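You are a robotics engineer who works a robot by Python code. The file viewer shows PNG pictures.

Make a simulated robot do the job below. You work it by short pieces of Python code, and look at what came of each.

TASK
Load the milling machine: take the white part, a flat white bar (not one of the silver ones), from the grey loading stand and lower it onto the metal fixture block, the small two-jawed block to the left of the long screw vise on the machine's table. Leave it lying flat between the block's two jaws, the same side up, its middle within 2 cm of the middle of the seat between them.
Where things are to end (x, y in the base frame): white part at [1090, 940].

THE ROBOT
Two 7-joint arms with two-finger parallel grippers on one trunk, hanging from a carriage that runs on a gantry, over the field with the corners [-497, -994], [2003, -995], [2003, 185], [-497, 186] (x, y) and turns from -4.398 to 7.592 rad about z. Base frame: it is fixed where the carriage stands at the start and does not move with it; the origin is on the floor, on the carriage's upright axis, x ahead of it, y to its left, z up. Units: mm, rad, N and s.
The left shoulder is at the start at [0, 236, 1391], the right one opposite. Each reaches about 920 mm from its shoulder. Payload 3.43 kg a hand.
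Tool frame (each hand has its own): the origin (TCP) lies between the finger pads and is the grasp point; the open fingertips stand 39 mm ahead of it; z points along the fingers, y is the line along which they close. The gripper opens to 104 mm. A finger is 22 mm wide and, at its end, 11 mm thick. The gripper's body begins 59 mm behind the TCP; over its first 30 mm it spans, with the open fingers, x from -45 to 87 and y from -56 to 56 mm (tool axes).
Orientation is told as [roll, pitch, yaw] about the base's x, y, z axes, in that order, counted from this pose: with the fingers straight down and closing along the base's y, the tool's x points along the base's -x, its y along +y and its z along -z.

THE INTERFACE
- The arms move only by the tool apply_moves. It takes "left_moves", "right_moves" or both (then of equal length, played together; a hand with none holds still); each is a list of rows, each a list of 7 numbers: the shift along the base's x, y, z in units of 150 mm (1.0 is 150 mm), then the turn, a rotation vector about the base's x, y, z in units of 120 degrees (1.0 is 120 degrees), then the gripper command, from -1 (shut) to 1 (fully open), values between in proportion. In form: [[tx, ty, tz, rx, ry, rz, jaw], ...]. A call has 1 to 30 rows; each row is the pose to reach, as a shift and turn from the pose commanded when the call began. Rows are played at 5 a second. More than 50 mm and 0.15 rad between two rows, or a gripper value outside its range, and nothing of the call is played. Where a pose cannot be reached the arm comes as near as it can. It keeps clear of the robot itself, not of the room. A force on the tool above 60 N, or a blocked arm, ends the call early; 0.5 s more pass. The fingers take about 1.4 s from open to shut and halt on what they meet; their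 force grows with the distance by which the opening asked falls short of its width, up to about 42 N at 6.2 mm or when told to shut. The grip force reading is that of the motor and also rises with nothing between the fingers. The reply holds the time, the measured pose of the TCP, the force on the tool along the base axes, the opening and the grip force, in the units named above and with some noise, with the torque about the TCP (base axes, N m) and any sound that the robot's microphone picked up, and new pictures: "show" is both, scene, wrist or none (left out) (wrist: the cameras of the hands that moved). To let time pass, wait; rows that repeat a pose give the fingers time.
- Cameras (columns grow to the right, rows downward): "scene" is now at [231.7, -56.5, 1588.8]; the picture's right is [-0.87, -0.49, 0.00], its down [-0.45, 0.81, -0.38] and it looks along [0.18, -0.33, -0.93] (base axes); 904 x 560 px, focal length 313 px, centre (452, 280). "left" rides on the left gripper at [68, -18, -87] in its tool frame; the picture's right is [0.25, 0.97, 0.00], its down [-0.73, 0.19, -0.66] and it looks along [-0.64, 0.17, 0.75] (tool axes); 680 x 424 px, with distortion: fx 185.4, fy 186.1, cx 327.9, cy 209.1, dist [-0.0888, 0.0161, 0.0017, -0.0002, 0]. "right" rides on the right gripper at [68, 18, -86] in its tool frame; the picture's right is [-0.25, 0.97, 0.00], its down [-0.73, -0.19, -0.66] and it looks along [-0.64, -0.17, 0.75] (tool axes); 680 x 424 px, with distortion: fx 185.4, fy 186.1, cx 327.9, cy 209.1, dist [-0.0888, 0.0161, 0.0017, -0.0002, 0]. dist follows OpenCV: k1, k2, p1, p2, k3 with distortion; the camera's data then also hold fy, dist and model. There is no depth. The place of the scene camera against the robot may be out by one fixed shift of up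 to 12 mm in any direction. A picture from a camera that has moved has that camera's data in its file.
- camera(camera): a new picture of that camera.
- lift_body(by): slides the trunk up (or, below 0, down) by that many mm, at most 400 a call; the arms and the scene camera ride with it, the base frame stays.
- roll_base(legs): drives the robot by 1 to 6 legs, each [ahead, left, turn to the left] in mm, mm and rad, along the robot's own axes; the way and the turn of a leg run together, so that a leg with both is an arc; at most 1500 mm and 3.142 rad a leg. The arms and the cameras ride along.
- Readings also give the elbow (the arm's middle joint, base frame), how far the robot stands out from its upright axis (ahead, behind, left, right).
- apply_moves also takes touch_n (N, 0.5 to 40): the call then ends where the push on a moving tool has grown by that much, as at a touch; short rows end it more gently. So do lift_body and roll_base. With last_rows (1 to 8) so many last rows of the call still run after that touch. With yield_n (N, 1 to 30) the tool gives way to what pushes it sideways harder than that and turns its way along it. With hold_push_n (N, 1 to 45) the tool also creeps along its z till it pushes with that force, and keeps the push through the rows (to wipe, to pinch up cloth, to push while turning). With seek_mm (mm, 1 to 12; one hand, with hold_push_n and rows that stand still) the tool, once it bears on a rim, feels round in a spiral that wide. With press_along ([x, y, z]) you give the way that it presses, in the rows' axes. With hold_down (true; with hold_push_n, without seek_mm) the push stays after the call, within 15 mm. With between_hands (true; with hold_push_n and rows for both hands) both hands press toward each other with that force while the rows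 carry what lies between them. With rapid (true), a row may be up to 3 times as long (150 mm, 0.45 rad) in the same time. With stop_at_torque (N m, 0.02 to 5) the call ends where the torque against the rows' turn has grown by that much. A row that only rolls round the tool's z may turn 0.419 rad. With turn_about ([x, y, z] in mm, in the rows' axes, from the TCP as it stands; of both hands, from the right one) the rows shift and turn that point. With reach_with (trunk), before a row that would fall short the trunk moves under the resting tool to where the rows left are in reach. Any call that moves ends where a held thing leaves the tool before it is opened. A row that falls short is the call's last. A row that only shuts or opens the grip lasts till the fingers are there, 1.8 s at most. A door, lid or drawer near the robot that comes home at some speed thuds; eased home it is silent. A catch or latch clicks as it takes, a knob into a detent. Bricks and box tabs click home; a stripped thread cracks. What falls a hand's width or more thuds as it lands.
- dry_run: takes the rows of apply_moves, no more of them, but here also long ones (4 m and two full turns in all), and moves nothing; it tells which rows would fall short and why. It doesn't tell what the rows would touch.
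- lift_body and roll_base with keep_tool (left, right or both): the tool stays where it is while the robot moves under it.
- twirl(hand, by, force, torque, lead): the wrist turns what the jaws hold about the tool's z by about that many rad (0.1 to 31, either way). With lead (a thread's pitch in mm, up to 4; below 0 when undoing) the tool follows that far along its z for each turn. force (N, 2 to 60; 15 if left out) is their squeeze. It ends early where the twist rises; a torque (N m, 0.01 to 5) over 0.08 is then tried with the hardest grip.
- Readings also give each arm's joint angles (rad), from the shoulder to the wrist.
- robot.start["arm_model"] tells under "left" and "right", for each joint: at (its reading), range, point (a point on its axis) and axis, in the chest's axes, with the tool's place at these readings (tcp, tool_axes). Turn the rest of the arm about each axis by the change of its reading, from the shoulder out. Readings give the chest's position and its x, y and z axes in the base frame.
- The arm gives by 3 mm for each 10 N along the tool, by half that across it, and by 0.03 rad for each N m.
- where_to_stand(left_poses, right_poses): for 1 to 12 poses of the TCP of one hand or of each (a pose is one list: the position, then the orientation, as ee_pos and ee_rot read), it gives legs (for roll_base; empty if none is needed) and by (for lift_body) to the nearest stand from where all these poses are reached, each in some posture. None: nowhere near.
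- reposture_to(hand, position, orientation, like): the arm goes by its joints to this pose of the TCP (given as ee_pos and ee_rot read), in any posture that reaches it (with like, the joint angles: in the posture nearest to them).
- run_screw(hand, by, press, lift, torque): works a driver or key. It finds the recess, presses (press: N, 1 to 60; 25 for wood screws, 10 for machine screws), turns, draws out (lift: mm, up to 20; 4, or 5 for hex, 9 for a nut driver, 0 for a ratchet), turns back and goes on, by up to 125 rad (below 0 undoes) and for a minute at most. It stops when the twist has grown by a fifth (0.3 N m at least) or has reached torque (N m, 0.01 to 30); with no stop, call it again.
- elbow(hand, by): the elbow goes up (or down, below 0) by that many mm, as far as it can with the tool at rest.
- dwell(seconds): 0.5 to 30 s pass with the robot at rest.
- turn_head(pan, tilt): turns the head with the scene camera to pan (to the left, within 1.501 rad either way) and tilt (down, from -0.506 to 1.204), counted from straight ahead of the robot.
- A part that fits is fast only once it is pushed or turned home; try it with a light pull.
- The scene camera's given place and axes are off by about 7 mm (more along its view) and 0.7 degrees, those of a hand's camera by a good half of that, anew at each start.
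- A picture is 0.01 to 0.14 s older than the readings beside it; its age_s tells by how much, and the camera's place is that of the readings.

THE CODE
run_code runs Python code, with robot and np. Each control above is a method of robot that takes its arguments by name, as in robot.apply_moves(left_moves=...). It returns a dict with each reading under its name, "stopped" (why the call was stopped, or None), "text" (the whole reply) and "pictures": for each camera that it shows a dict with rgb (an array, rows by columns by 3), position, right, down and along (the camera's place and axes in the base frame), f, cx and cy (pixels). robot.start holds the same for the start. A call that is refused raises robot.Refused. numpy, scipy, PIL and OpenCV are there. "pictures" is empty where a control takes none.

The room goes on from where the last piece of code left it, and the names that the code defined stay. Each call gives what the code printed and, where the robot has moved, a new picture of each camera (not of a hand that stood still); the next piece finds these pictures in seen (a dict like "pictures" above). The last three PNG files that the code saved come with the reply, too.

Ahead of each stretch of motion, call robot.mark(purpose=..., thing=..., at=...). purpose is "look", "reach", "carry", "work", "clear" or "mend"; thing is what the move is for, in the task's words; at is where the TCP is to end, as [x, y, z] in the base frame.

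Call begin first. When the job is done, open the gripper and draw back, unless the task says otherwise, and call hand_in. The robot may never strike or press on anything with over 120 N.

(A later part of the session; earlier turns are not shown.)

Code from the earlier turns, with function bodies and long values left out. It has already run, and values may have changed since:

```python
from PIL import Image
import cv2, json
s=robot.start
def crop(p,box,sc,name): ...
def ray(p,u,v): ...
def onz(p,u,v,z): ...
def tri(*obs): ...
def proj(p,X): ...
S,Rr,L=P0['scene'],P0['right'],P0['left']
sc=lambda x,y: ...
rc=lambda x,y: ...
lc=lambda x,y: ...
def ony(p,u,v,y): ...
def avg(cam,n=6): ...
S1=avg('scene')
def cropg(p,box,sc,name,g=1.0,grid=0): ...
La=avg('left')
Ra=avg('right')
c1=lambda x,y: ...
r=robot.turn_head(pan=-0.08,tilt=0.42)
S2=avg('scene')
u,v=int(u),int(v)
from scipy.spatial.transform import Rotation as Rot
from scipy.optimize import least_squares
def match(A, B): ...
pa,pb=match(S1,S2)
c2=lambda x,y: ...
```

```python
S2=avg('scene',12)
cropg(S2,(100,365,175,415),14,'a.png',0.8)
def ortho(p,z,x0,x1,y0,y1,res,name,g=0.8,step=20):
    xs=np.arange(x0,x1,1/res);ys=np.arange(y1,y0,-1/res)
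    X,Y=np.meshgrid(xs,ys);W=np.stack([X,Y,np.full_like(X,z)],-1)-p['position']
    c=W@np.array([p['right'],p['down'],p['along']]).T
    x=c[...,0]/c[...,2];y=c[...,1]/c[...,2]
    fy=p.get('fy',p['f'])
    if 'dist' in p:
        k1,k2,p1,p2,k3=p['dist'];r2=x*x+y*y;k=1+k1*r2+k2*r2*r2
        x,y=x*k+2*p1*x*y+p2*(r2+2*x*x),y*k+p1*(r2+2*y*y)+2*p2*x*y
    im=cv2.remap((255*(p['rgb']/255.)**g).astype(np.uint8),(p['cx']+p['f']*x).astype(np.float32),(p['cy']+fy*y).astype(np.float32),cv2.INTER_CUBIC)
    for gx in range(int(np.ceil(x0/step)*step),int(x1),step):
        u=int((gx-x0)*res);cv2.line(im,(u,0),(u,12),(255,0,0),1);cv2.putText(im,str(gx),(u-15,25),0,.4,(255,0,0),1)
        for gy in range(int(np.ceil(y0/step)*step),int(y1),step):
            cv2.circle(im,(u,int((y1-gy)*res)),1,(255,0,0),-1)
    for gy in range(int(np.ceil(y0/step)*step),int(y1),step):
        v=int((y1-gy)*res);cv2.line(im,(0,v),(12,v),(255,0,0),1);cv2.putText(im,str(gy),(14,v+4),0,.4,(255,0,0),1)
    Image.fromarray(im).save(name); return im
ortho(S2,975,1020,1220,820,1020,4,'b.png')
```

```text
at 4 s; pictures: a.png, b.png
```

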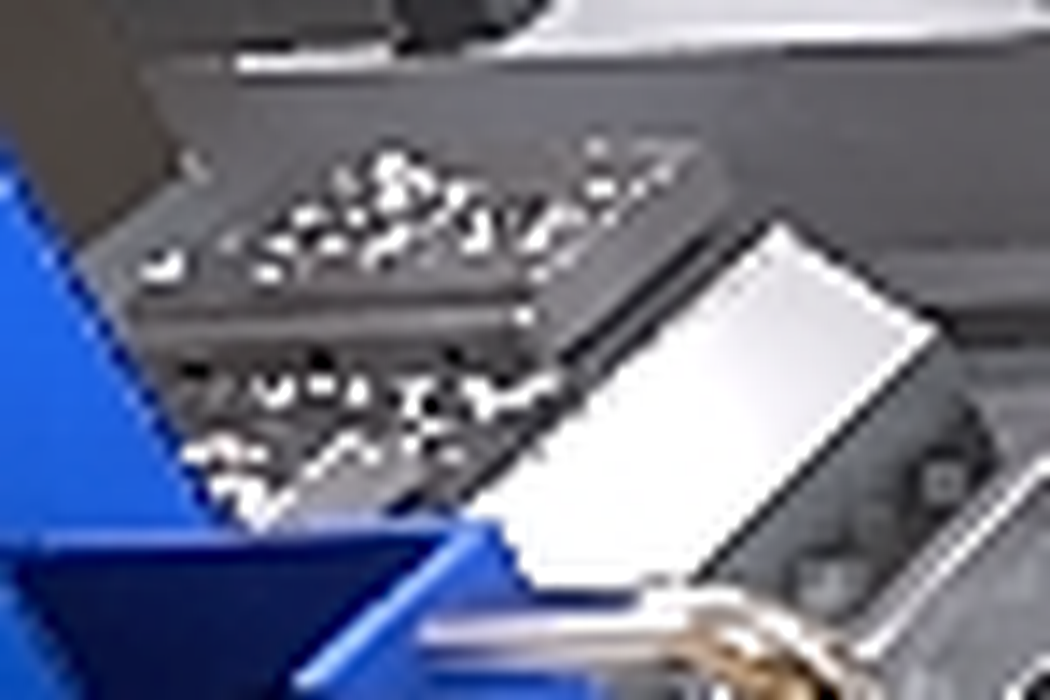

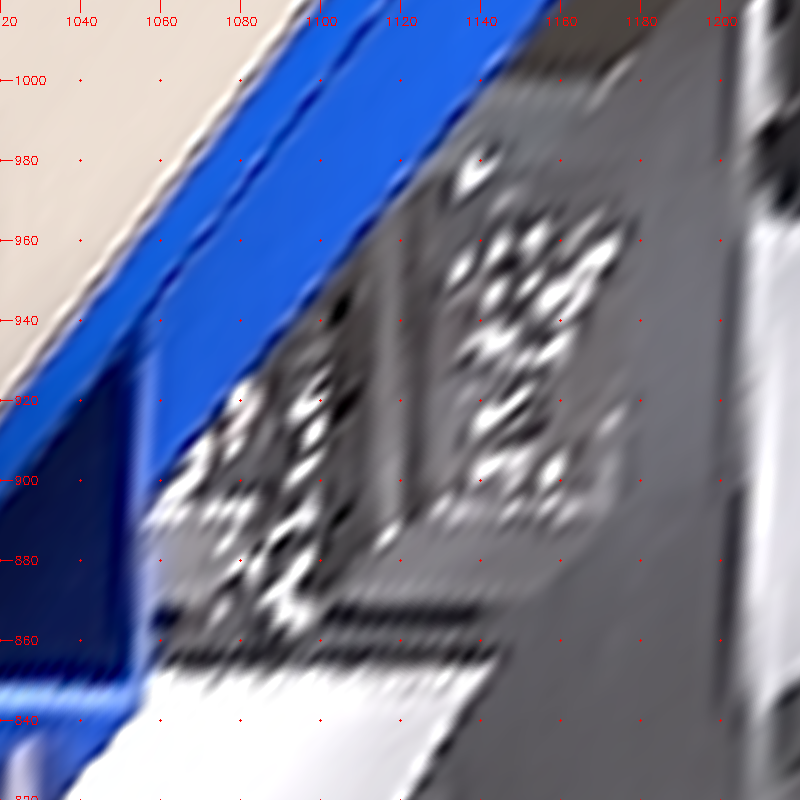

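```python
R0=np.diag([-1.,1,-1])
def Rtool(rpy): return Rot.from_euler('xyz',rpy).as_matrix()@R0
def rpy_of(R): return Rot.from_matrix(R@R0).as_euler('xyz')
def Rgrasp(tilt,yaw=0): return Rot.from_euler('z',yaw).as_matrix()@Rot.from_euler('x',tilt).as_matrix()@Rot.from_euler('z',np.pi/2).as_matrix()@R0
jaw=lambda w:float(np.clip(w/52-1,-1,1))
def rows_to(st,pos,R,j0,j1,n=None,via=None,vmax=42,wmax=.125):
    p0=np.array(st['right_ee_pos']);Ra=Rtool(st['right_ee_rot'])
    d=np.array(pos,float)-p0; rv=Rot.from_matrix(R@Ra.T).as_rotvec() if R is not None else np.zeros(3)
    c=d/2 if via is None else np.array(via,float)-p0
    for N in ([n] if n else range(3,31)):
        t=np.arange(1,N+1)/N; sm=(1-np.cos(np.pi*t))/2
        P=np.array([2*a*(1-a)*c+a*a*d for a in sm])
        if np.linalg.norm(np.diff(np.vstack([[0,0,0],P]),axis=0),axis=1).max()<=vmax and np.diff(np.r_[0,sm]).max()*np.linalg.norm(rv)<=wmax: break
    return [[*(p/150),*(a*rv/np.radians(120)),j0+(j1-j0)*a] for p,a in zip(P,sm)]
st=r
for deg in (15,20,30):
    Rg=Rgrasp(np.radians(deg))
    print(deg,robot.dry_run(right_moves=rows_to(st,[390,-217,857],Rg,1,.25))['text'])
    print(robot.where_to_stand(right_poses=[[1090,875,1005,*rpy_of(Rg)],[1090,860,1060,*rpy_of(Rg)]])['text'])
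print(tri(rc(225,402),lc(160,68)),tri(rc(528,248),lc(630,18)))
```

```text
15 every row is in reach
legs: [[825.0, 182.4, 0.0], [0.0, 0.0, 1.571]]
by: -100.0
20 every row is in reach
legs: [[825.0, 182.4, 0.0], [0.0, 0.0, 1.571]]
by: -100.0
30 right hand would fall short: row 18, 19, 20, 21 (row 18: joint 3, 5 at its end (1 is at the shoulder); short by 12.0 mm and 0.07 rad; another posture of the arm reaches the last pose; with reach_with the robot looks for a place from which the rows are in reach)
legs: [[825.0, 182.4, 0.0], [0.0, 0.0, 1.571]]
by: -100.0
(array([ 408.7, -202.8,  828.6]), [3.1, 3.1]) (array([371.5, -82.9, 825.3]), [2.2, 2.2])
at 4 s; pictures: scene
```

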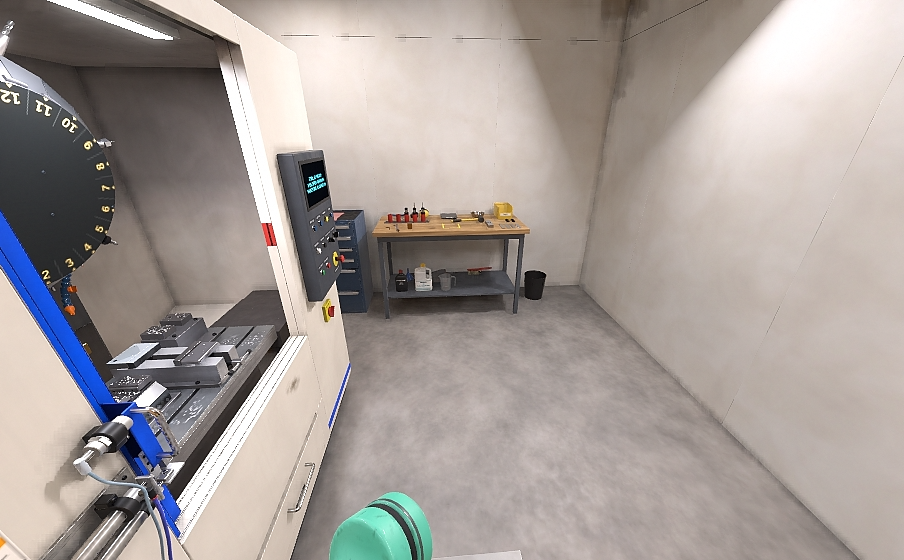

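```python
AM=s['arm_model']['right']
def fk(q,AM=AM):
    R=np.eye(3);t=np.zeros(3);pts=[]
    for i in range(7):
        p=np.array(AM['point'][i]);a=np.array(AM['axis'][i]);a=a/np.linalg.norm(a)
        pts.append(R@p+t)
        Ri=Rot.from_rotvec(a*(q[i]-AM['at'][i])).as_matrix()
        t=t+R@(p-Ri@p);R=R@Ri
    return R@np.array(AM['tcp'])+t,R@np.array(AM['tool_axes']).T,pts
lo,hi=np.array(AM['range']).T
def ik(pos,R,base,q0,cz=1391.7,w=.02):
    Rb=Rot.from_euler('z',base[2]).as_matrix();o=np.array([base[0],base[1],cz])
    p=Rb.T@(np.array(pos)-o);Rl=Rb.T@R
    def f(q):
        a,b,_=fk(q);return np.r_[(a-p)/100,Rot.from_matrix(b@Rl.T).as_rotvec()*3,w*((2*q-lo-hi)/(hi-lo))**4]
    z=least_squares(f,np.clip(q0,lo+.05,hi-.05),bounds=(lo,hi))
    return z.x,np.linalg.norm(z.fun[:6]),[(Rb@k+o).round(0) for k in fk(z.x)[2]]
q0=np.array(AM['at'])
for deg in (10,15,20):
    Rg=Rgrasp(np.radians(deg))
    for pos in ([390,-235,925],[390,-212,857]):
        q,e,_=ik(pos,Rg,(0,0,0),q0);print(deg,pos,q.round(2),round(e,3))
    for b in [(930,90,np.radians(140)),(960,100,np.radians(150))]:
      for pos in ([1090,875,1005],[1090,860,1060],[1090,600,1080]):
        q,e,pts=ik(pos,Rg,b,q0);print('   ',np.round(b,2),pos,q.round(2),round(e,3),pts[2],pts[3],pts[5])
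```

```text
10 [390, -235, 925] [ 0.09 -0.22  0.32  1.73  2.46  2.33  0.66] 0.0
10 [390, -212, 857] [ 0.03 -0.12  0.08  1.71  2.62  2.06  0.86] 0.0
    [930.    90.     2.44] [1090, 875, 1005] [0.89 0.5  0.08 1.31 2.42 2.12 2.4 ] 0.0 [1083.  348. 1250.] [1085.  468. 1135.] [1090.  838. 1216.]
    [930.    90.     2.44] [1090, 860, 1060] [0.89 0.38 0.33 1.29 2.29 2.32 2.27] 0.0 [1083.  331. 1242.] [1085.  466. 1145.] [1090.  823. 1271.]
    [930.    90.     2.44] [1090, 600, 1080] [ 0.9  -0.77  0.95  1.95  2.12  2.56  2.09] 0.0 [1078.  158. 1276.] [1080.  224. 1123.] [1090.  563. 1291.]
    [960.   100.     2.62] [1090, 875, 1005] [1.07 0.38 0.11 1.45 2.37 2.2  2.34] 0.0 [1079.  364. 1242.] [1082.  473. 1116.] [1090.  838. 1216.]
    [960.   100.     2.62] [1090, 860, 1060] [1.07 0.12 0.67 1.21 2.29 2.32 2.26] 0.0 [1078.  324. 1231.] [1082.  466. 1145.] [1090.  823. 1271.]
    [960.   100.     2.62] [1090, 600, 1080] [ 1.09 -0.82  0.83  2.13  2.11  2.58  2.05] 0.0 [1072.  186. 1282.] [1074.  225. 1120.] [1090.  563. 1291.]
15 [390, -235, 925] [ 0.14 -0.16  0.21  1.78  2.53  2.36  0.62] 0.0
15 [390, -212, 857] [ 0.08 -0.11  0.06  1.71  2.7   2.07  0.82] 0.0
    [930.    90.     2.44] [1090, 875, 1005] [0.89 0.44 0.07 1.4  2.47 2.02 2.45] 0.0 [1083.  340. 1246.] [1084.  452. 1123.] [1090.  819. 1212.]
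    [930.    90.     2.44] [1090, 860, 1060] [0.89 0.42 0.13 1.5  2.34 2.25 2.32] 0.0 [1083.  337. 1244.] [1085.  453. 1126.] [1090.  804. 1267.]
    [930.    90.     2.44] [1090, 600, 1080] [ 0.9  -0.7   0.74  2.12  2.21  2.45  2.17] 0.0 [1078.  167. 1268.] [1080.  212. 1108.] [1090.  544. 1287.]
    [960.   100.     2.62] [1090, 875, 1005] [1.07 0.33 0.08 1.54 2.44 2.09 2.41] 0.0 [1079.  357. 1239.] [1082.  456. 1106.] [1090.  819. 1212.]
    [960.   100.     2.62] [1090, 860, 1060] [1.07 0.28 0.23 1.59 2.3  2.31 2.27] 0.0 [1079.  348. 1236.] [1082.  459. 1112.] [1090.  804. 1267.]
    [960.   100.     2.62] [1090, 600, 1080] [ 1.1  -0.78  0.67  2.26  2.23  2.42  2.17] 0.0 [1072.  190. 1277.] [1073.  209. 1112.] [1090.  544. 1287.]
20 [390, -235, 925] [ 0.18 -0.12  0.14  1.79  2.61  2.38  0.59] 0.0
20 [390, -212, 857] [ 0.13 -0.09  0.05  1.69  2.79  2.08  0.77] 0.0
    [930.    90.     2.44] [1090, 875, 1005] [0.89 0.39 0.06 1.48 2.53 1.91 2.51] 0.0 [1083.  332. 1242.] [1084.  435. 1112.] [1090.  802. 1207.]
    [930.    90.     2.44] [1090, 860, 1060] [0.89 0.38 0.09 1.6  2.41 2.13 2.39] 0.0 [1083.  331. 1242.] [1084.  438. 1115.] [1090.  787. 1262.]
    [930.    90.     2.44] [1090, 600, 1080] [ 0.91 -0.69  0.62  2.24  2.32  2.28  2.28] 0.0 [1078.  168. 1267.] [1079.  193. 1103.] [1090.  527. 1282.]
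    [960.   100.     2.62] [1090, 875, 1005] [1.07 0.28 0.07 1.62 2.5  1.97 2.47] 0.0 [1079.  349. 1236.] [1081.  439. 1097.] [1090.  802. 1207.]
    [960.   100.     2.62] [1090, 860, 1060] [1.07 0.28 0.11 1.72 2.38 2.2  2.35] 0.0 [1079.  348. 1236.] [1081.  444. 1101.] [1090.  787. 1262.]
    [960.   100.     2.62] [1090, 600, 1080] [ 1.1  -0.82  0.59  2.35  2.37  2.22  2.3 ] 0.0 [1072.  187. 1281.] [1072.  187. 1115.] [1090.  527. 1282.]
at 4 s; pictures: none, as the robot has not moved
```

```python
TILT=np.radians(15);Rg=Rgrasp(TILT)
robot.mark(purpose="reach",thing="white part",at=[390,-210,857])
st=robot.apply_moves(right_moves=rows_to(st,[390,-226,918],Rg,1,jaw(68),via=[370,-250,1010],wmax=.14))
print(st['text'])
W1=avg('right')
cropg(W1,(200,100,480,300),4,'a.png')
```

```text
time_s: 7.9
left_ee_pos: [474.2, 51.4, 1073.2]
left_ee_rot: [0.0, -0.001, 0.0]
left_contact_force: [0.7, -0.8, 0.0]
left_ft_torque: [0.02, -0.02, 0.02]
left_width: 104.2
left_finger_force: 0.0
left_joint angles: [-0.372, 0.103, 0.688, 1.269, 1.847, 2.861, 2.218]
left_elbow: [148.7, 182.5, 1144.5]
right_ee_pos: [389.9, -226.4, 915.9]
right_ee_rot: [0.004, -0.261, 1.57]
right_contact_force: [-0.1, 0.3, -0.7]
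right_ft_torque: [0.01, -0.01, -0.01]
right_width: 68.4
right_finger_force: 0.1
right_joint angles: [0.115, -0.442, 0.754, 1.414, 2.634, 2.187, 0.73]
right_elbow: [16.4, -239.3, 1103.2]
right joints allow a turn about the tool's z of: [2.269, -3.84]
trunk travel left (down, up): [-405.0, 235.0]
robot x, y, heading: [0.2, 0.1, -0.005]
stands out: [537.0, 143.0, 328.0, 345.0]
chest position: [0.0, 1.9, 1391.7]
chest axes: [[1.0, 0.0, 0.0], [0.0, 1.0, 0.0], [0.0, 0.0, 1.0]]
head pan, tilt: [-0.079, 0.421]
at 8 s; pictures: scene, right, a.png
```

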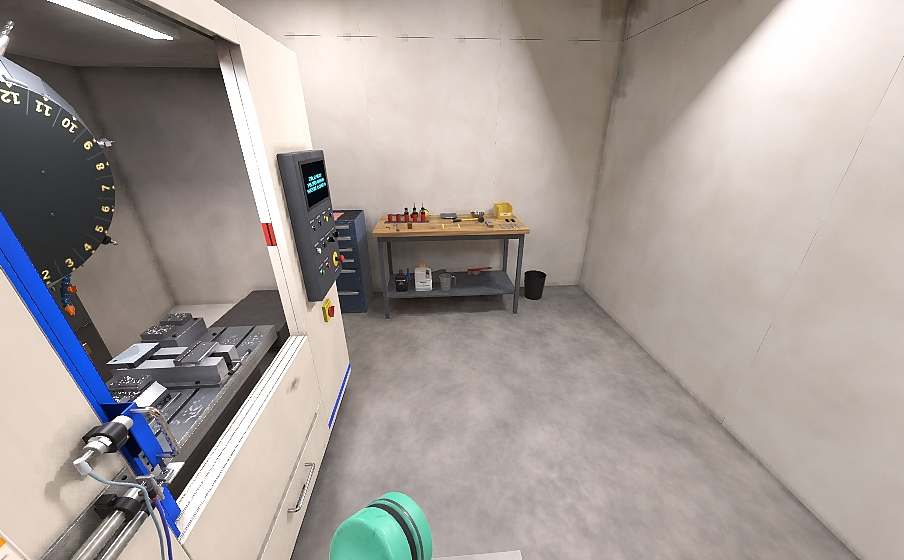

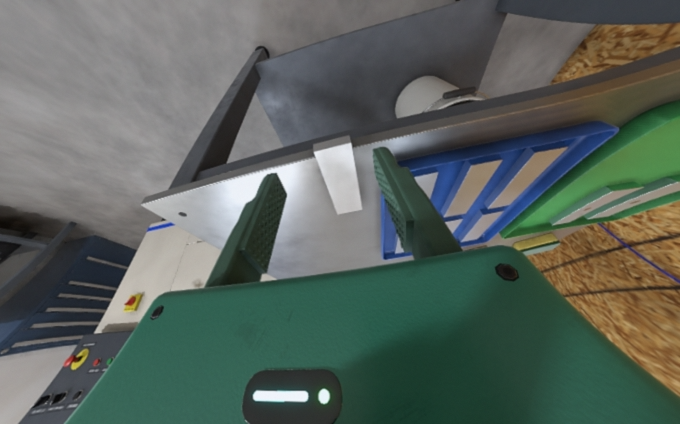

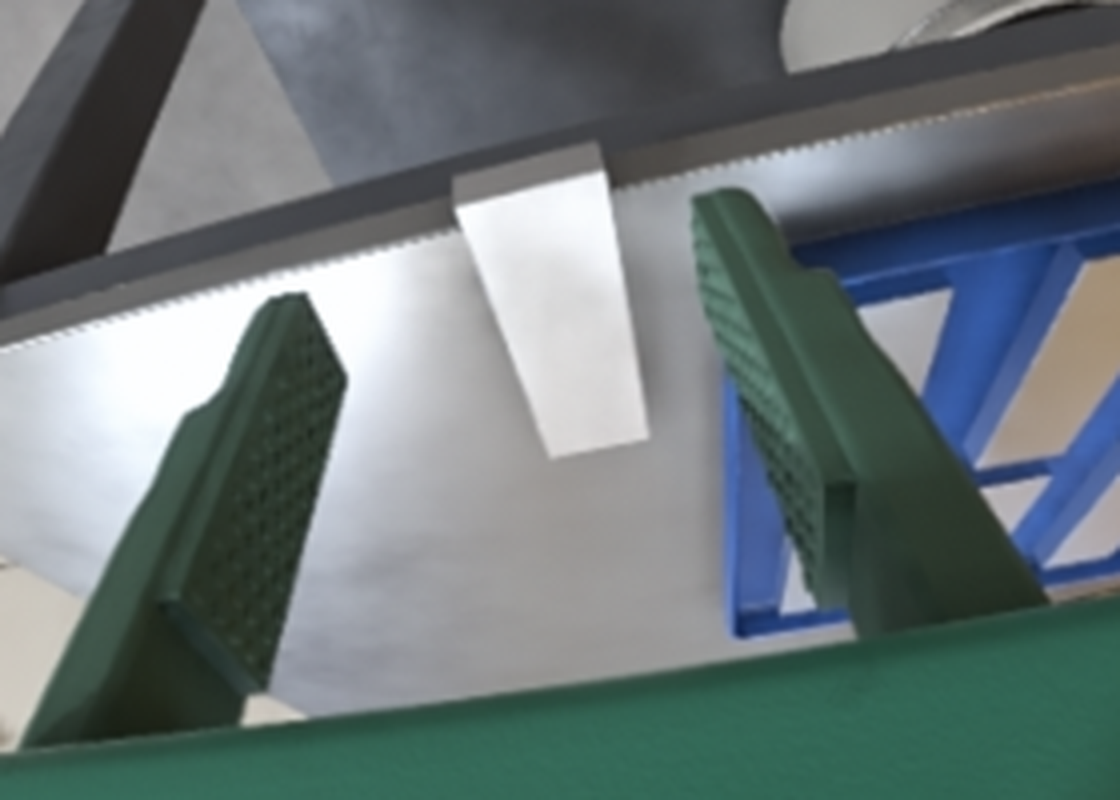

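```python
stW1=robot.camera(camera='right')
print(stW1.keys())
w1=lambda x,y:(W1,200+x/4-.5,100+y/4-.5)
def tool2base(st,v): return np.array(st['right_ee_pos'])+Rtool(st['right_ee_rot'])@np.array(v,float)
st1=st
for v in [(11,-34.2,39),(-11,-34.2,39),(11,34.2,39),(-11,34.2,39)]:
    print(v,((proj(W1,tool2base(st1,v))+.5-[200,100])*4).round(0))
print('+x,-y',tri(w1(456,209),rc(225,402)),tri(w1(456,209),sc(402,205)))
print('-x,-y',tri(w1(606,169),rc(217,310)),tri(w1(606,169),sc(467,242)))
print('-x,+y',tri(w1(649,437),rc(528,248)),tri(w1(649,437),sc(338,459)))
print('+x,+y',tri(w1(552,459),sc(270,420)))
for z in (824,828,832): print(z,[onz(*w1(*c),z).round(1)[:2] for c in [(456,209),(606,169),(649,437),(552,459)]])
cropg(W1,(250,125,410,225),7,'a.png',.8)
cropg(Ra,(220,115,460,235),5,'b.png',.8)
```

```text
dict_keys(['stopped', 'text', 'taken', 'pictures'])
(11, -34.2, 39) [325. 274.]
(-11, -34.2, 39) [368. 366.]
(11, 34.2, 39) [686. 187.]
(-11, 34.2, 39) [699. 293.]
+x,-y (array([ 404.4, -201.8,  831.9]), [0.7, 0.7]) (array([ 405.4, -211.5,  846.5]), [3.5, 3.5])
-x,-y (array([ 366.3, -201.2,  829.5]), [1.1, 1.1]) (array([ 369.7, -211.6,  845.7]), [2.1, 2.1])
-x,+y (array([367.6, -84.7, 831.9]), [1.0, 1.0]) (array([370.5, -93.5, 838.9]), [2.0, 2.0])
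+x,+y (array([406.7, -92.7, 839.9]), [3.1, 3.1])
824 [array([ 406.6, -195.3]), array([ 366.9, -196.1]), array([368.1, -71.4]), array([406.9, -69.2])]
828 [array([ 405.8, -198.3]), array([ 367. , -199.1]), array([368.2, -77.5]), array([406.1, -75.4])]
832 [array([ 404.9, -201.3]), array([ 367.2, -202.1]), array([368.3, -83.7]), array([405.2, -81.6])]
at 8 s; pictures: a.png, b.png
```

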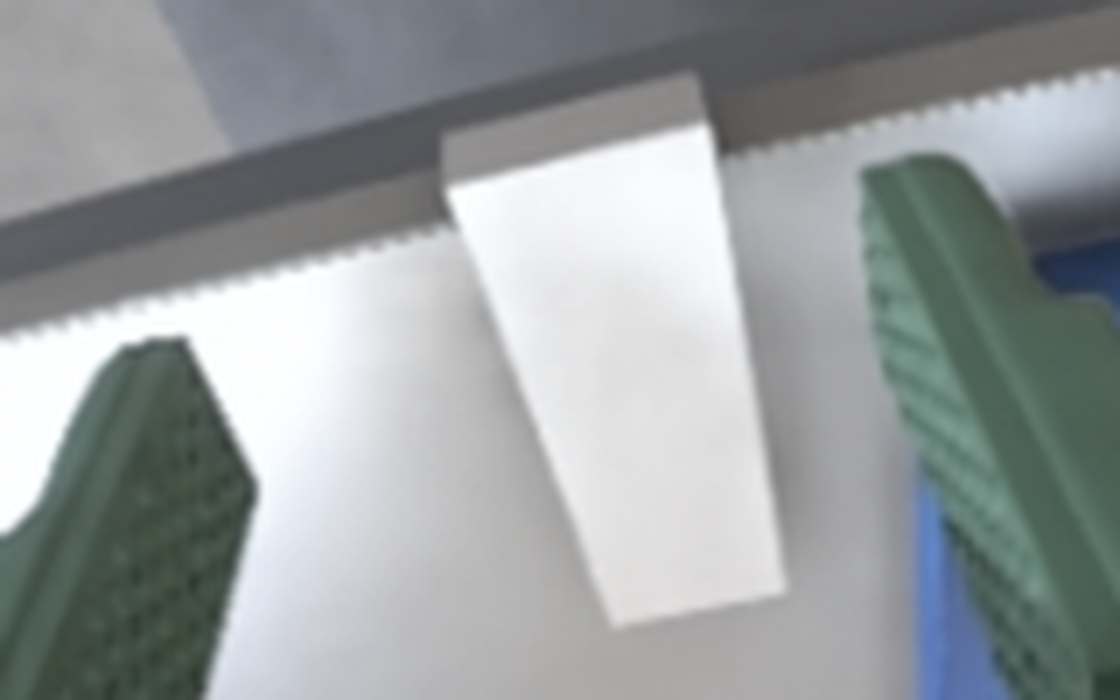

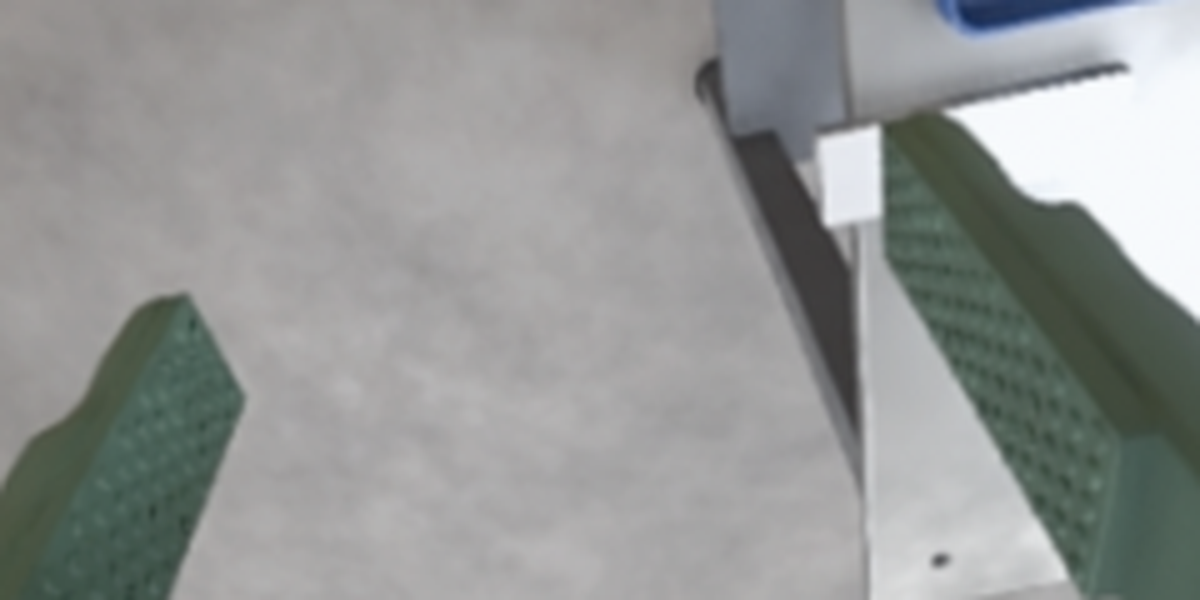

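```python
def corr(p,e):
    A=np.array([p['right'],p['down'],p['along']]).T
    U,_,Vt=np.linalg.svd(A);A=U@Vt
    B=A@Rot.from_rotvec(e[3:6]).as_matrix();q=dict(p)
    q['position']=p['position']+A@e[:3];q['right'],q['down'],q['along']=B.T;return q
a7=lambda x,y:np.array([250+x/7-.5,125+y/7-.5])
b5=lambda x,y:np.array([220+x/5-.5,115+y/5-.5])
def barpt(b,sx,sy,sz=0):
    cx,cy,z,yaw,Lg,Wd,T=b
    return np.array([cx,cy,z-sz*T])+Rot.from_euler('z',yaw).apply([sx*Wd/2,sy*Lg/2,0])
def res(x,show=False):
    eR,eL,eS,b=x[:6],x[6:12],x[12:18],x[18:25];a,g,tz=x[25:28]
    w,r0,l0,s0=corr(W1,eR),corr(Ra,eR),corr(La,eL),corr(S,eS)
    o=[]
    for c,uv in [((1,-1),(446,189)),((-1,-1),(708,121)),((-1,1),(787,591)),((1,1),(614,629)),((1,-1,1),(442,137)),((-1,-1,1),(696,71))]: o+=list((proj(w,barpt(b,*c))-a7(*uv))/.4)
    for c,uv in [((1,-1),(824,227)),((-1,-1),(816,137)),((-1,1),(1129,72))]: o+=list((proj(r0,barpt(b,*c))-b5(*uv))/.5)
    for c,uv in [((1,-1),(160,68)),((-1,1),(630,18)),((1,1),(628,198))]: o+=list((proj(l0,barpt(b,*c))-lc(*uv)[1:])/.7)
    for c,uv in [((1,-1),(402,205)),((-1,-1),(467,242)),((-1,1),(338,459)),((1,1),(270,420))]: o+=list((proj(s0,barpt(b,*c))-sc(*uv)[1:])/.5)
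    for (sx,sy),uv in [((1,-1),(186,337)),((-1,-1),(259,488)),((1,1),(861,173))]: o+=list((proj(w,tool2base(st1,[sx*a,sy*(34.2+g),tz]))-a7(*uv))/.6)
    for (sx,sy),uv in [((1,-1),(187,292)),((-1,-1),(246,398)),((1,1),(882,124)),((-1,1),(884,256))]: o+=list((proj(r0,tool2base(s,[sx*a,sy*(52+g),tz]))-b5(*uv))/.6)
    if show: print(np.round(o,1))
    o+=list(eR/np.r_[[2.5]*3,[.005]*3])+list(eL/np.r_[[2.5]*3,[.005]*3])+list(eS/np.r_[[8]*3,[.009]*3])+[(a-10.5)/1.5,g/2,(tz-39)/.7]
    return np.array(o)
x0=np.r_[np.zeros(18),387,-142,831,0,120,38,9,10,0,39]
z=least_squares(res,x0,x_scale='jac');X1=z.x;res(X1,True)
np.set_printoptions(suppress=True,precision=4,linewidth=150)
sd=np.sqrt(np.diag(np.linalg.inv(z.jac.T@z.jac)))
for n,a,b in [('eR',0,6),('eL',6,12),('eS',12,18),('bar',18,25),('fing',25,28)]: print(n,X1[a:b],sd[a:b])
eR=X1[:6];bar=X1[18:25];zt=bar[2]-bar[6]
print('edge',[onz(corr(W1,eR),*a7(*uv),zt).round(1) for uv in [(300,262),(440,229),(730,158),(850,132)]],[onz(corr(Ra,eR),*b5(*uv),zt).round(1) for uv in [(848,80),(857,260)]])
```

```text
[-0.3 -0.1 -0.   0.9  0.4  0.  -0.3 -1.4  0.5 -0.4 -0.2  0.4 -1.1  0.4
 -0.6  1.   1.2 -0.3  0.2 -0.2  0.1 -0.6 -0.2  0.4  0.2  0.3  0.4  0.1
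 -0.3  0.2 -0.3 -0.4  2.4 -4.3  2.  -5.4 -0.4 -4.3 -2.2  5.3 -2.3  3.3
 -0.2  3.3  0.8  1.7]
eR [ 1.5388  0.4127 -3.2298  0.0003 -0.0039  0.0044] [0.5426 0.7196 1.2885 0.0035 0.0031 0.0024]
eL [ 1.1908 -2.957  -2.9286  0.0055 -0.0004  0.0032] [1.9365 1.8785 1.7958 0.0042 0.0042 0.0041]
eS [ 0.0681  7.4094 -2.0029 -0.0084  0.0014  0.0046] [5.2929 5.3678 5.9766 0.0068 0.0067 0.0069]
bar [ 385.5766 -141.9219  831.9054   -0.0085  120.5174   38.201    12.3992] [0.2938 1.097  1.4495 0.0039 0.8272 0.4534 0.6812]
fing [10.3936  2.8438 39.3255] [0.2173 0.4668 0.6791]
edge [array([ 433.8, -186.5,  819.5]), array([ 410.1, -185.8,  819.5]), array([ 363.2, -185.5,  819.5]), array([ 344.6, -185. ,  819.5])] [array([ 350.9, -184.9,  819.5]), array([ 430.3, -185.9,  819.5])]
at 8 s; pictures: none, as the robot has not moved
```

```python
def cam_in_tool(p,st):
    R=Rtool(st['right_ee_rot']);return R.T@(p['position']-np.array(st['right_ee_pos'])),R.T@np.array([p['right'],p['down'],p['along']]).T
for p,t in [(Rr,s),(Ra,r),(W1,st1),(seen['right'],st1)]:
    print(p['position'],*cam_in_tool(p,t))
print(stW1['text'],stW1['taken'])
```

```text
[ 211.6 -271.1 1176. ] [ 67.8856  18.8    -85.5322] [[-0.2523 -0.728  -0.6375]
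 [ 0.9677 -0.1907 -0.1652]
 [-0.0014 -0.6585  0.7527]]
[ 211.6 -271.1 1176. ] [ 67.8856  18.8    -85.5322] [[-0.2523 -0.728  -0.6375]
 [ 0.9677 -0.1907 -0.1652]
 [-0.0014 -0.6585  0.7527]]
[ 372.7 -314.4  982.3] [ 67.8986  17.4772 -86.7936] [[-0.2507 -0.7305 -0.6351]
 [ 0.968  -0.1898 -0.1639]
 [-0.0009 -0.656   0.7547]]
[ 372.7 -314.4  982.3] [ 67.8986  17.4772 -86.7936] [[-0.2507 -0.7305 -0.6351]
 [ 0.968  -0.1898 -0.1639]
 [-0.0009 -0.656   0.7547]]
taken
at 8 s; pictures: none, as the robot has not moved
```

```python
pc,Ac=cam_in_tool(W1,st1)
CT=dict(W1);CT['position']=np.array([68,18,-86.2]);CT['right'],CT['down'],CT['along']=Ac.T
cropg(Ra,(170,125,520,305),3.6,'a.png',.6)
cropg(W1,(170,125,520,305),3.6,'b.png',.6)
def onax(p,uv,ax,val):
    o,d=ray(p,*uv);return (o+d*(val-o[ax])/d[ax]).round(1)
for n,w,pts in [('open',104,[b5(187,292),b5(882,124),b5(1122,437)]),('68',68.4,[a7(186,337),a7(861,173),(405.75,220.25),(244.5,250.2)])]:
    print(n,[onax(CT,p,0,11) for p in pts])
print([onax(CT,p,0,-11) for p in [b5(246,398),b5(884,256),a7(259,488)]])
```

```text
open [array([ 11. , -55.1,  42.3]), array([11. , 52.8, 42. ]), array([ 11. ,  53. , -28.2])]
68 [array([ 11. , -36.3,  34.1]), array([11. , 34.8, 34.6]), array([ 11. ,  35.2, -34.4]), array([ 11. , -36.3, -35.6])]
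[array([-11. , -55.5,  42.9]), array([-11. ,  52.8,  43.2]), array([-11. , -37.6,  36.5])]
at 8 s; pictures: a.png, b.png
```

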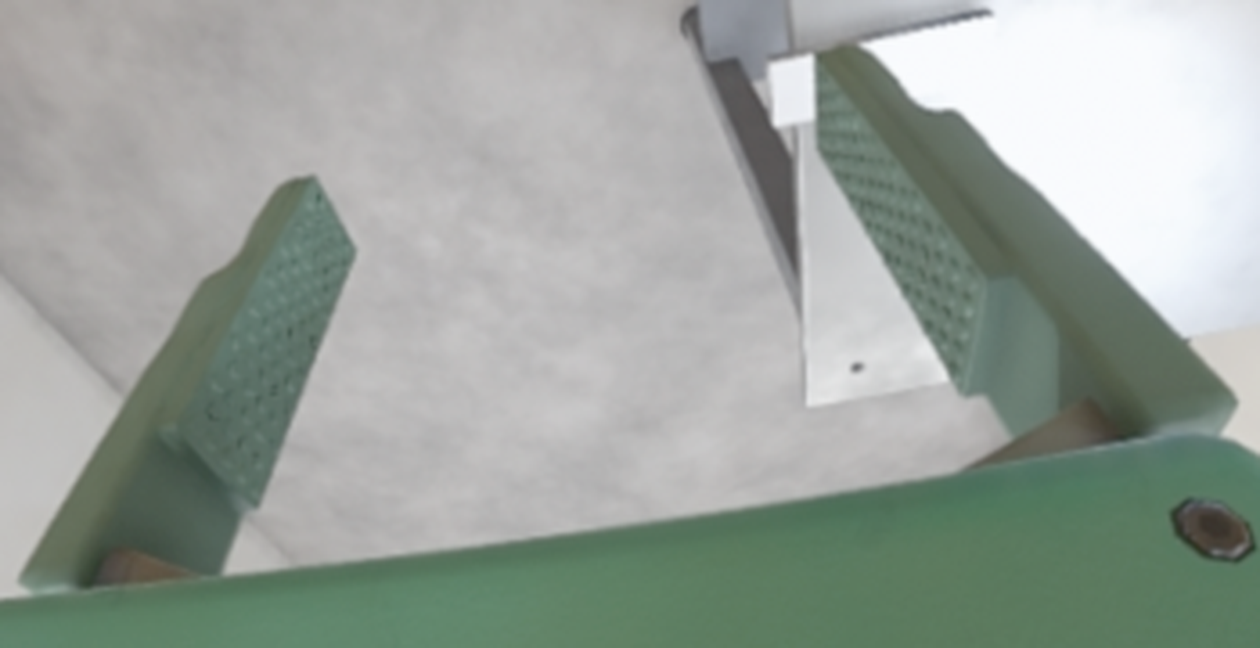

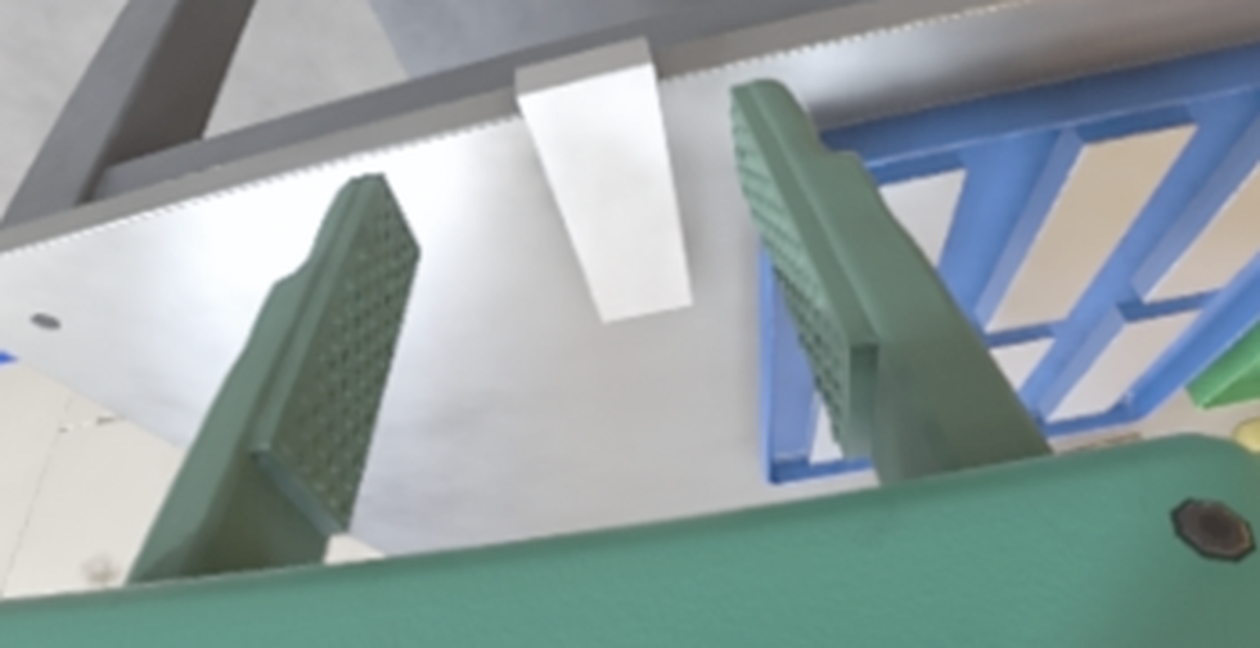

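```python
def res(x,show=False):
    eR,eL,eS,b=x[:6],x[6:12],x[12:18],x[18:25];a,g,tz,tz2=x[25:29]
    w,r0,l0,s0,ct=corr(W1,eR),corr(Ra,eR),corr(La,eL),corr(S,eS),corr(CT,eR)
    w=dict(w);w['position']=w['position']+x[29:32];r0['position']=r0['position']+x[32:35]
    o=[]
    for c,uv in [((1,-1),(446,189)),((-1,-1),(708,121)),((-1,1),(787,591)),((1,1),(614,629)),((1,-1,1),(442,137)),((-1,-1,1),(696,71))]: o+=list((proj(w,barpt(b,*c))-a7(*uv))/.4)
    for c,uv in [((1,-1),(824,227)),((-1,-1),(816,137)),((-1,1),(1129,72))]: o+=list((proj(r0,barpt(b,*c))-b5(*uv))/.5)
    for c,uv in [((1,-1),(160,68)),((-1,1),(630,18)),((1,1),(628,198))]: o+=list((proj(l0,barpt(b,*c))-lc(*uv)[1:])/.7)
    for c,uv in [((1,-1),(402,205)),((-1,-1),(467,242)),((-1,1),(338,459)),((1,1),(270,420))]: o+=list((proj(s0,barpt(b,*c))-sc(*uv)[1:])/.5)
    for (sx,sy),uv in [((1,-1),(186,337)),((-1,-1),(259,488)),((1,1),(861,173))]: o+=list((proj(ct,[sx*a,sy*(34.2+g),tz2])-a7(*uv))/.6)
    for (sx,sy),uv in [((1,-1),(187,292)),((-1,-1),(246,398)),((1,1),(882,124)),((-1,1),(884,256))]: o+=list((proj(ct,[sx*a,sy*(52+g),tz])-b5(*uv))/.6)
    if show: print(np.round(o,1))
    o+=list(eR/np.r_[[2.5]*3,[.005]*3])+list(eL/np.r_[[2.5]*3,[.005]*3])+list(eS/np.r_[[8]*3,[.009]*3])+[(a-10.8)/1,g/1,(tz-39)/.5]+list(x[29:35]/.7)
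    return np.array(o)
z=least_squares(res,np.r_[X1,32,np.zeros(6)],x_scale='jac');X2=z.x;res(X2,True)
sd=np.sqrt(np.diag(np.linalg.inv(z.jac.T@z.jac)))
for n,a,b in [('eR',0,6),('eL',6,12),('eS',12,18),('bar',18,25),('fing',25,29)]: print(n,X2[a:b],sd[a:b])
eR=X2[:6];eS=X2[12:18];bar=X2[18:25];zt=bar[2]-bar[6]
print('edge',[onz(corr(W1,eR),*a7(*uv),zt).round(1) for uv in [(440,229),(730,158)]])
Rg=Rgrasp(TILT,bar[3])
end=barpt(bar,0,-1,1)
grasp=end+np.array([0,18,5.5])-Rg@np.array([-11,0,26.])
print(end,grasp)
print(robot.dry_run(right_moves=rows_to(st,grasp,Rg,jaw(68),jaw(52),n=6))['text'])
```

```text
[-0.4 -0.6  0.   0.5  0.2  0.6 -0.4 -0.8  0.3 -0.4 -0.1  0.4 -0.7 -0.2 -0.2  0.8  1.1 -0.5  0.5  0.  -0.2 -0.6 -0.3 -0.   0.1  0.5  0.1  0.1 -0.2
 -0.   0.1 -0.4 -0.3 -0.4  0.5  0.6 -0.3 -0.1  0.3  0.5  0.1 -0.2 -0.3  0.1  0.5 -0.3]
eR [ 0.4665  1.59   -0.0106  0.0003  0.0036  0.002 ] [0.5608 0.697  1.276  0.0038 0.0034 0.0026]
eL [ 0.0359 -3.7278 -2.657   0.0058  0.0007  0.0017] [1.9658 1.9052 1.8306 0.0043 0.0042 0.0041]
eS [-0.607   7.7151  1.9533 -0.008   0.0005  0.0023] [5.2816 5.3518 5.9762 0.0068 0.0067 0.0069]
bar [ 385.9557 -141.8637  833.8899   -0.003   119.1833   37.4834   11.8794] [0.6861 1.2018 1.6965 0.0039 0.845  0.4523 0.6679]
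fing [10.4083  0.9491 38.9893 31.9352] [0.2092 0.4491 0.4917 0.8174]
edge [array([ 409.8, -185. ,  822. ]), array([ 363.9, -185. ,  822. ])]
[ 385.7765 -201.4551  822.0105] [ 385.7243 -200.8095  849.7775]
every row is in reach
at 8 s; pictures: scene
```

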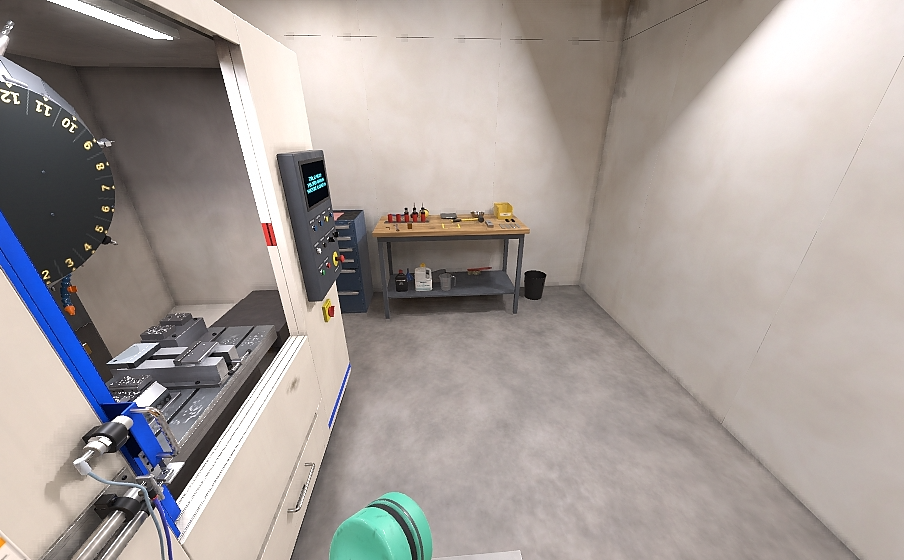

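```python
def brief(t):
    print(t['stopped'],{k:t[k] for k in t if k.startswith('right_') or k in('time_s','robot x, y, heading','chest position','stands out')})
robot.mark(purpose="reach",thing="white part",at=grasp.round(0).tolist())
st=robot.apply_moves(right_moves=rows_to(st,grasp,Rg,jaw(68),jaw(52),n=6),touch_n=6)
brief(st);st2=st
W2=avg('right')
cropg(W2,(250,135,430,265),6,'a.png',.8)
ct=corr(CT,eR)
for c in [(1,-1),(-1,-1),(-1,1),(1,1),(1,-1,1),(-1,-1,1)]: print(c,((proj(corr(W2,eR),barpt(bar,*c))+.5-[250,135])*6).round(0))
```

```text
None {'time_s': 11.2, 'right_ee_pos': [384.2, -200.7, 851.9], 'right_ee_rot': [-0.002, -0.268, 1.573], 'right_contact_force': [-0.3, 0.3, 0.4], 'right_ft_torque': [0.01, 0.01, -0.01], 'right_width': 52.4, 'right_finger_force': 0.1, 'right_joint angles': [0.056, -0.403, 0.623, 1.363, 2.775, 1.946, 0.883], 'right_elbow': [6.7, -235.3, 1092.8], 'robot x, y, heading': [0.2, 0.1, -0.005], 'stands out': [537.0, 135.0, 328.0, 320.0], 'chest position': [-0.1, 1.9, 1391.7]}
(1, -1) [282. 291.]
(-1, -1) [613. 217.]
(-1, 1) [694. 648.]
(1, 1) [506. 679.]
(1, -1, 1) [285. 216.]
(-1, -1, 1) [598. 143.]
at 11 s; pictures: scene, right, a.png
```

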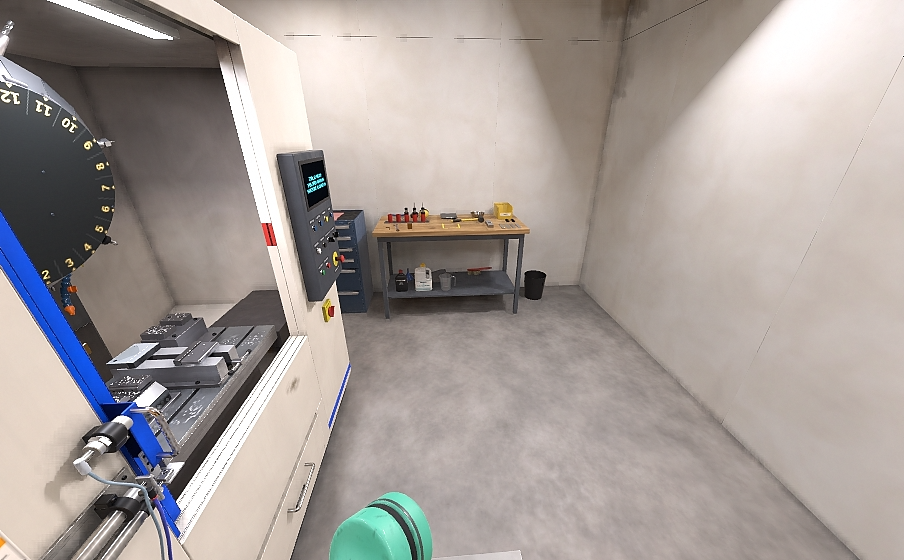

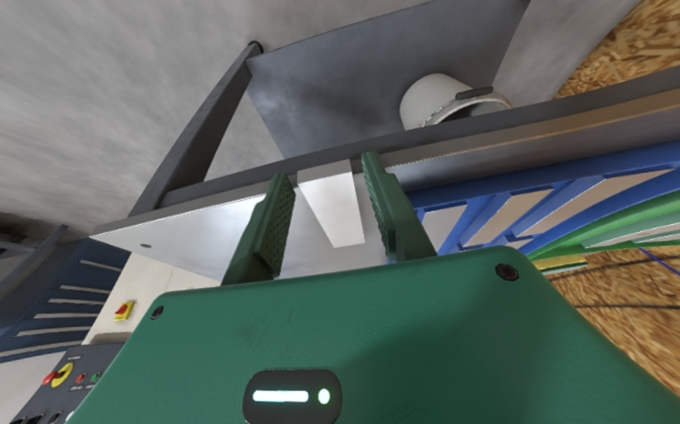

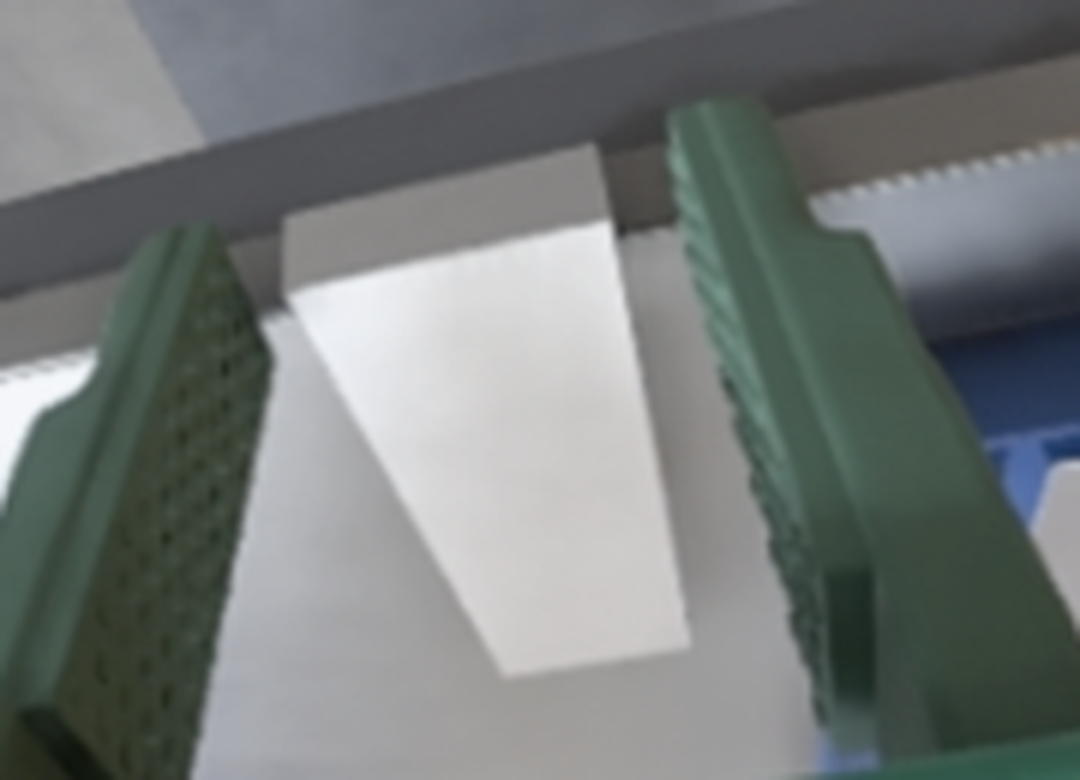

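```python
a6=lambda x,y:np.array([250+x/6-.5,135+y/6-.5])
print([onax(ct,a6(*p),0,x) for p,x in [((213,225),10.4),((668,112),10.4),((273,362),-10.4)]])
robot.mark(purpose="reach",thing="white part",at=[386,-201,849])
d=np.array([1.3,0,-3])/150
st=robot.apply_moves(right_moves=[[*d,0,0,0,jaw(46)],[*d,0,0,0,-1]])
brief(st);st3=st
W3=avg('right')
cropg(W3,(250,135,430,265),6,'a.png',.8)
```

```text
[array([ 10.4, -27.4,  28.9]), array([10.4, 27. , 29.9]), array([-10.4, -27.7,  29. ])]
None {'time_s': 12.3, 'right_ee_pos': [386.8, -201.6, 850.1], 'right_ee_rot': [0.0, -0.267, 1.565], 'right_contact_force': [-0.6, -0.4, 0.1], 'right_ft_torque': [0.0, 0.01, -0.03], 'right_width': 38.4, 'right_finger_force': 42.0, 'right_joint angles': [0.058, -0.393, 0.614, 1.353, 2.782, 1.934, 0.894], 'right_elbow': [13.1, -236.8, 1092.8], 'robot x, y, heading': [0.2, 0.1, -0.005], 'stands out': [537.0, 133.0, 328.0, 320.0], 'chest position': [0.0, 1.9, 1391.7]}
at 12 s; pictures: scene, right, a.png
```

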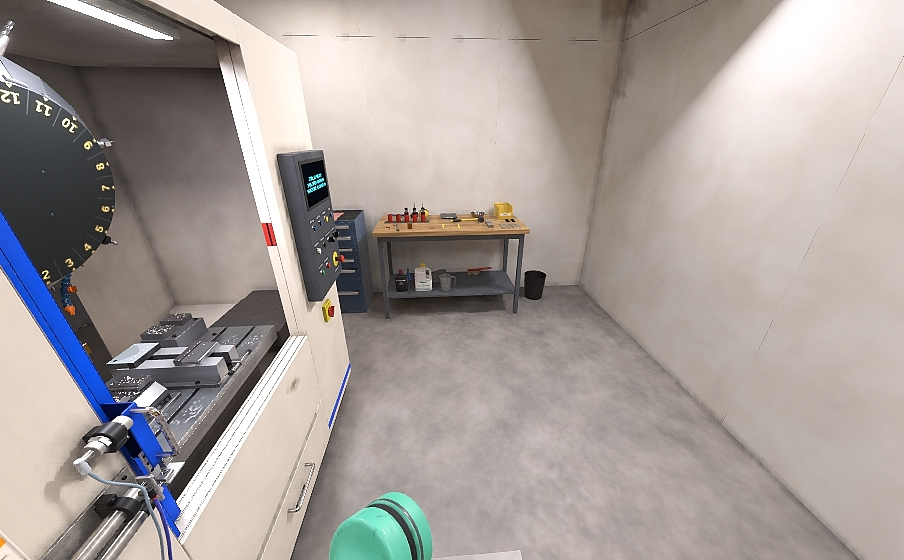

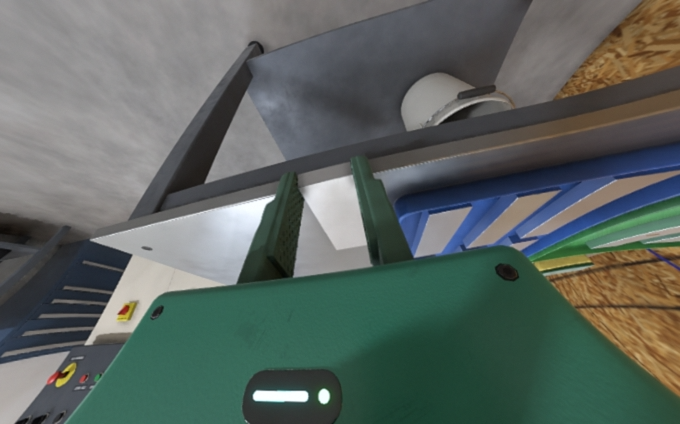

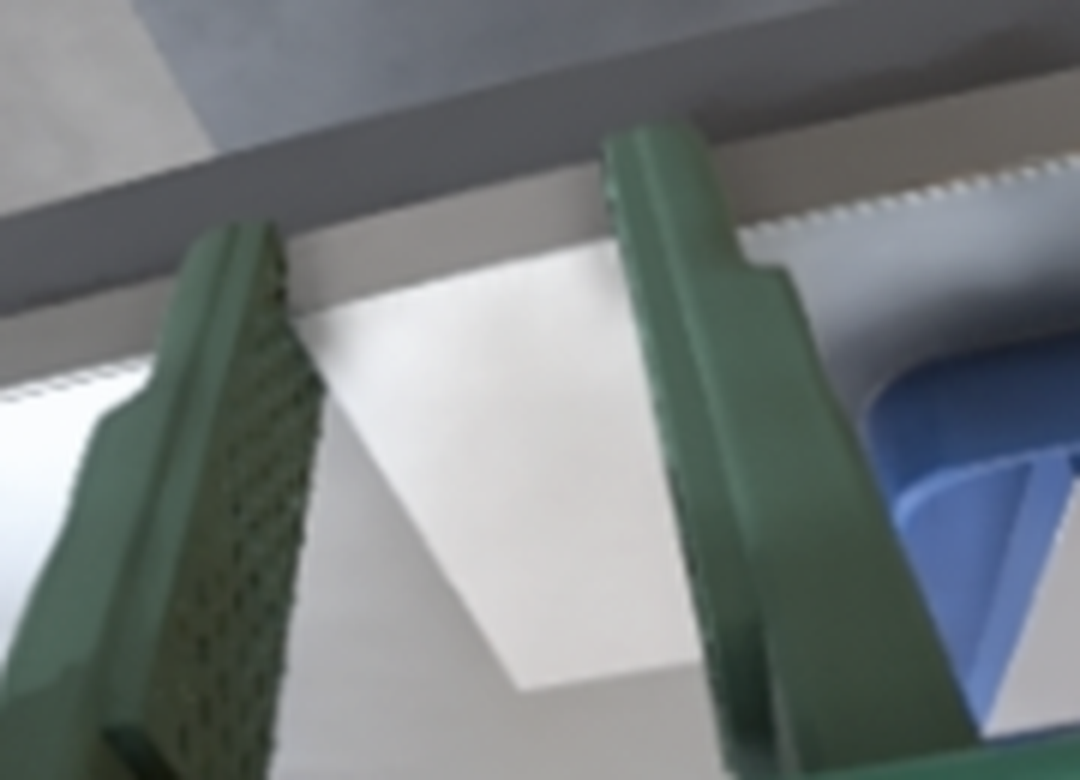

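```python
robot.mark(purpose="carry",thing="white part",at=[205,-493,1080])
st=robot.apply_moves(right_moves=rows_to(st,np.array(st['right_ee_pos'])+[0,-4,55],None,-1,-1,n=4))
brief(st)
W4=avg('right')
cropg(W4,(250,135,430,265),6,'a.png',.8)
```

```text
None {'time_s': 13.5, 'right_ee_pos': [387.6, -205.3, 904.2], 'right_ee_rot': [-0.003, -0.261, 1.565], 'right_contact_force': [-0.3, -0.4, -2.4], 'right_ft_torque': [-0.12, -0.01, 0.01], 'right_width': 38.4, 'right_finger_force': 41.8, 'right_joint angles': [0.065, -0.445, 0.71, 1.436, 2.679, 2.117, 0.82], 'right_elbow': [8.1, -233.9, 1098.6], 'robot x, y, heading': [0.2, 0.1, -0.005], 'stands out': [537.0, 142.0, 328.0, 323.0], 'chest position': [-0.1, 2.0, 1391.6]}
at 14 s; pictures: scene, right, a.png
```

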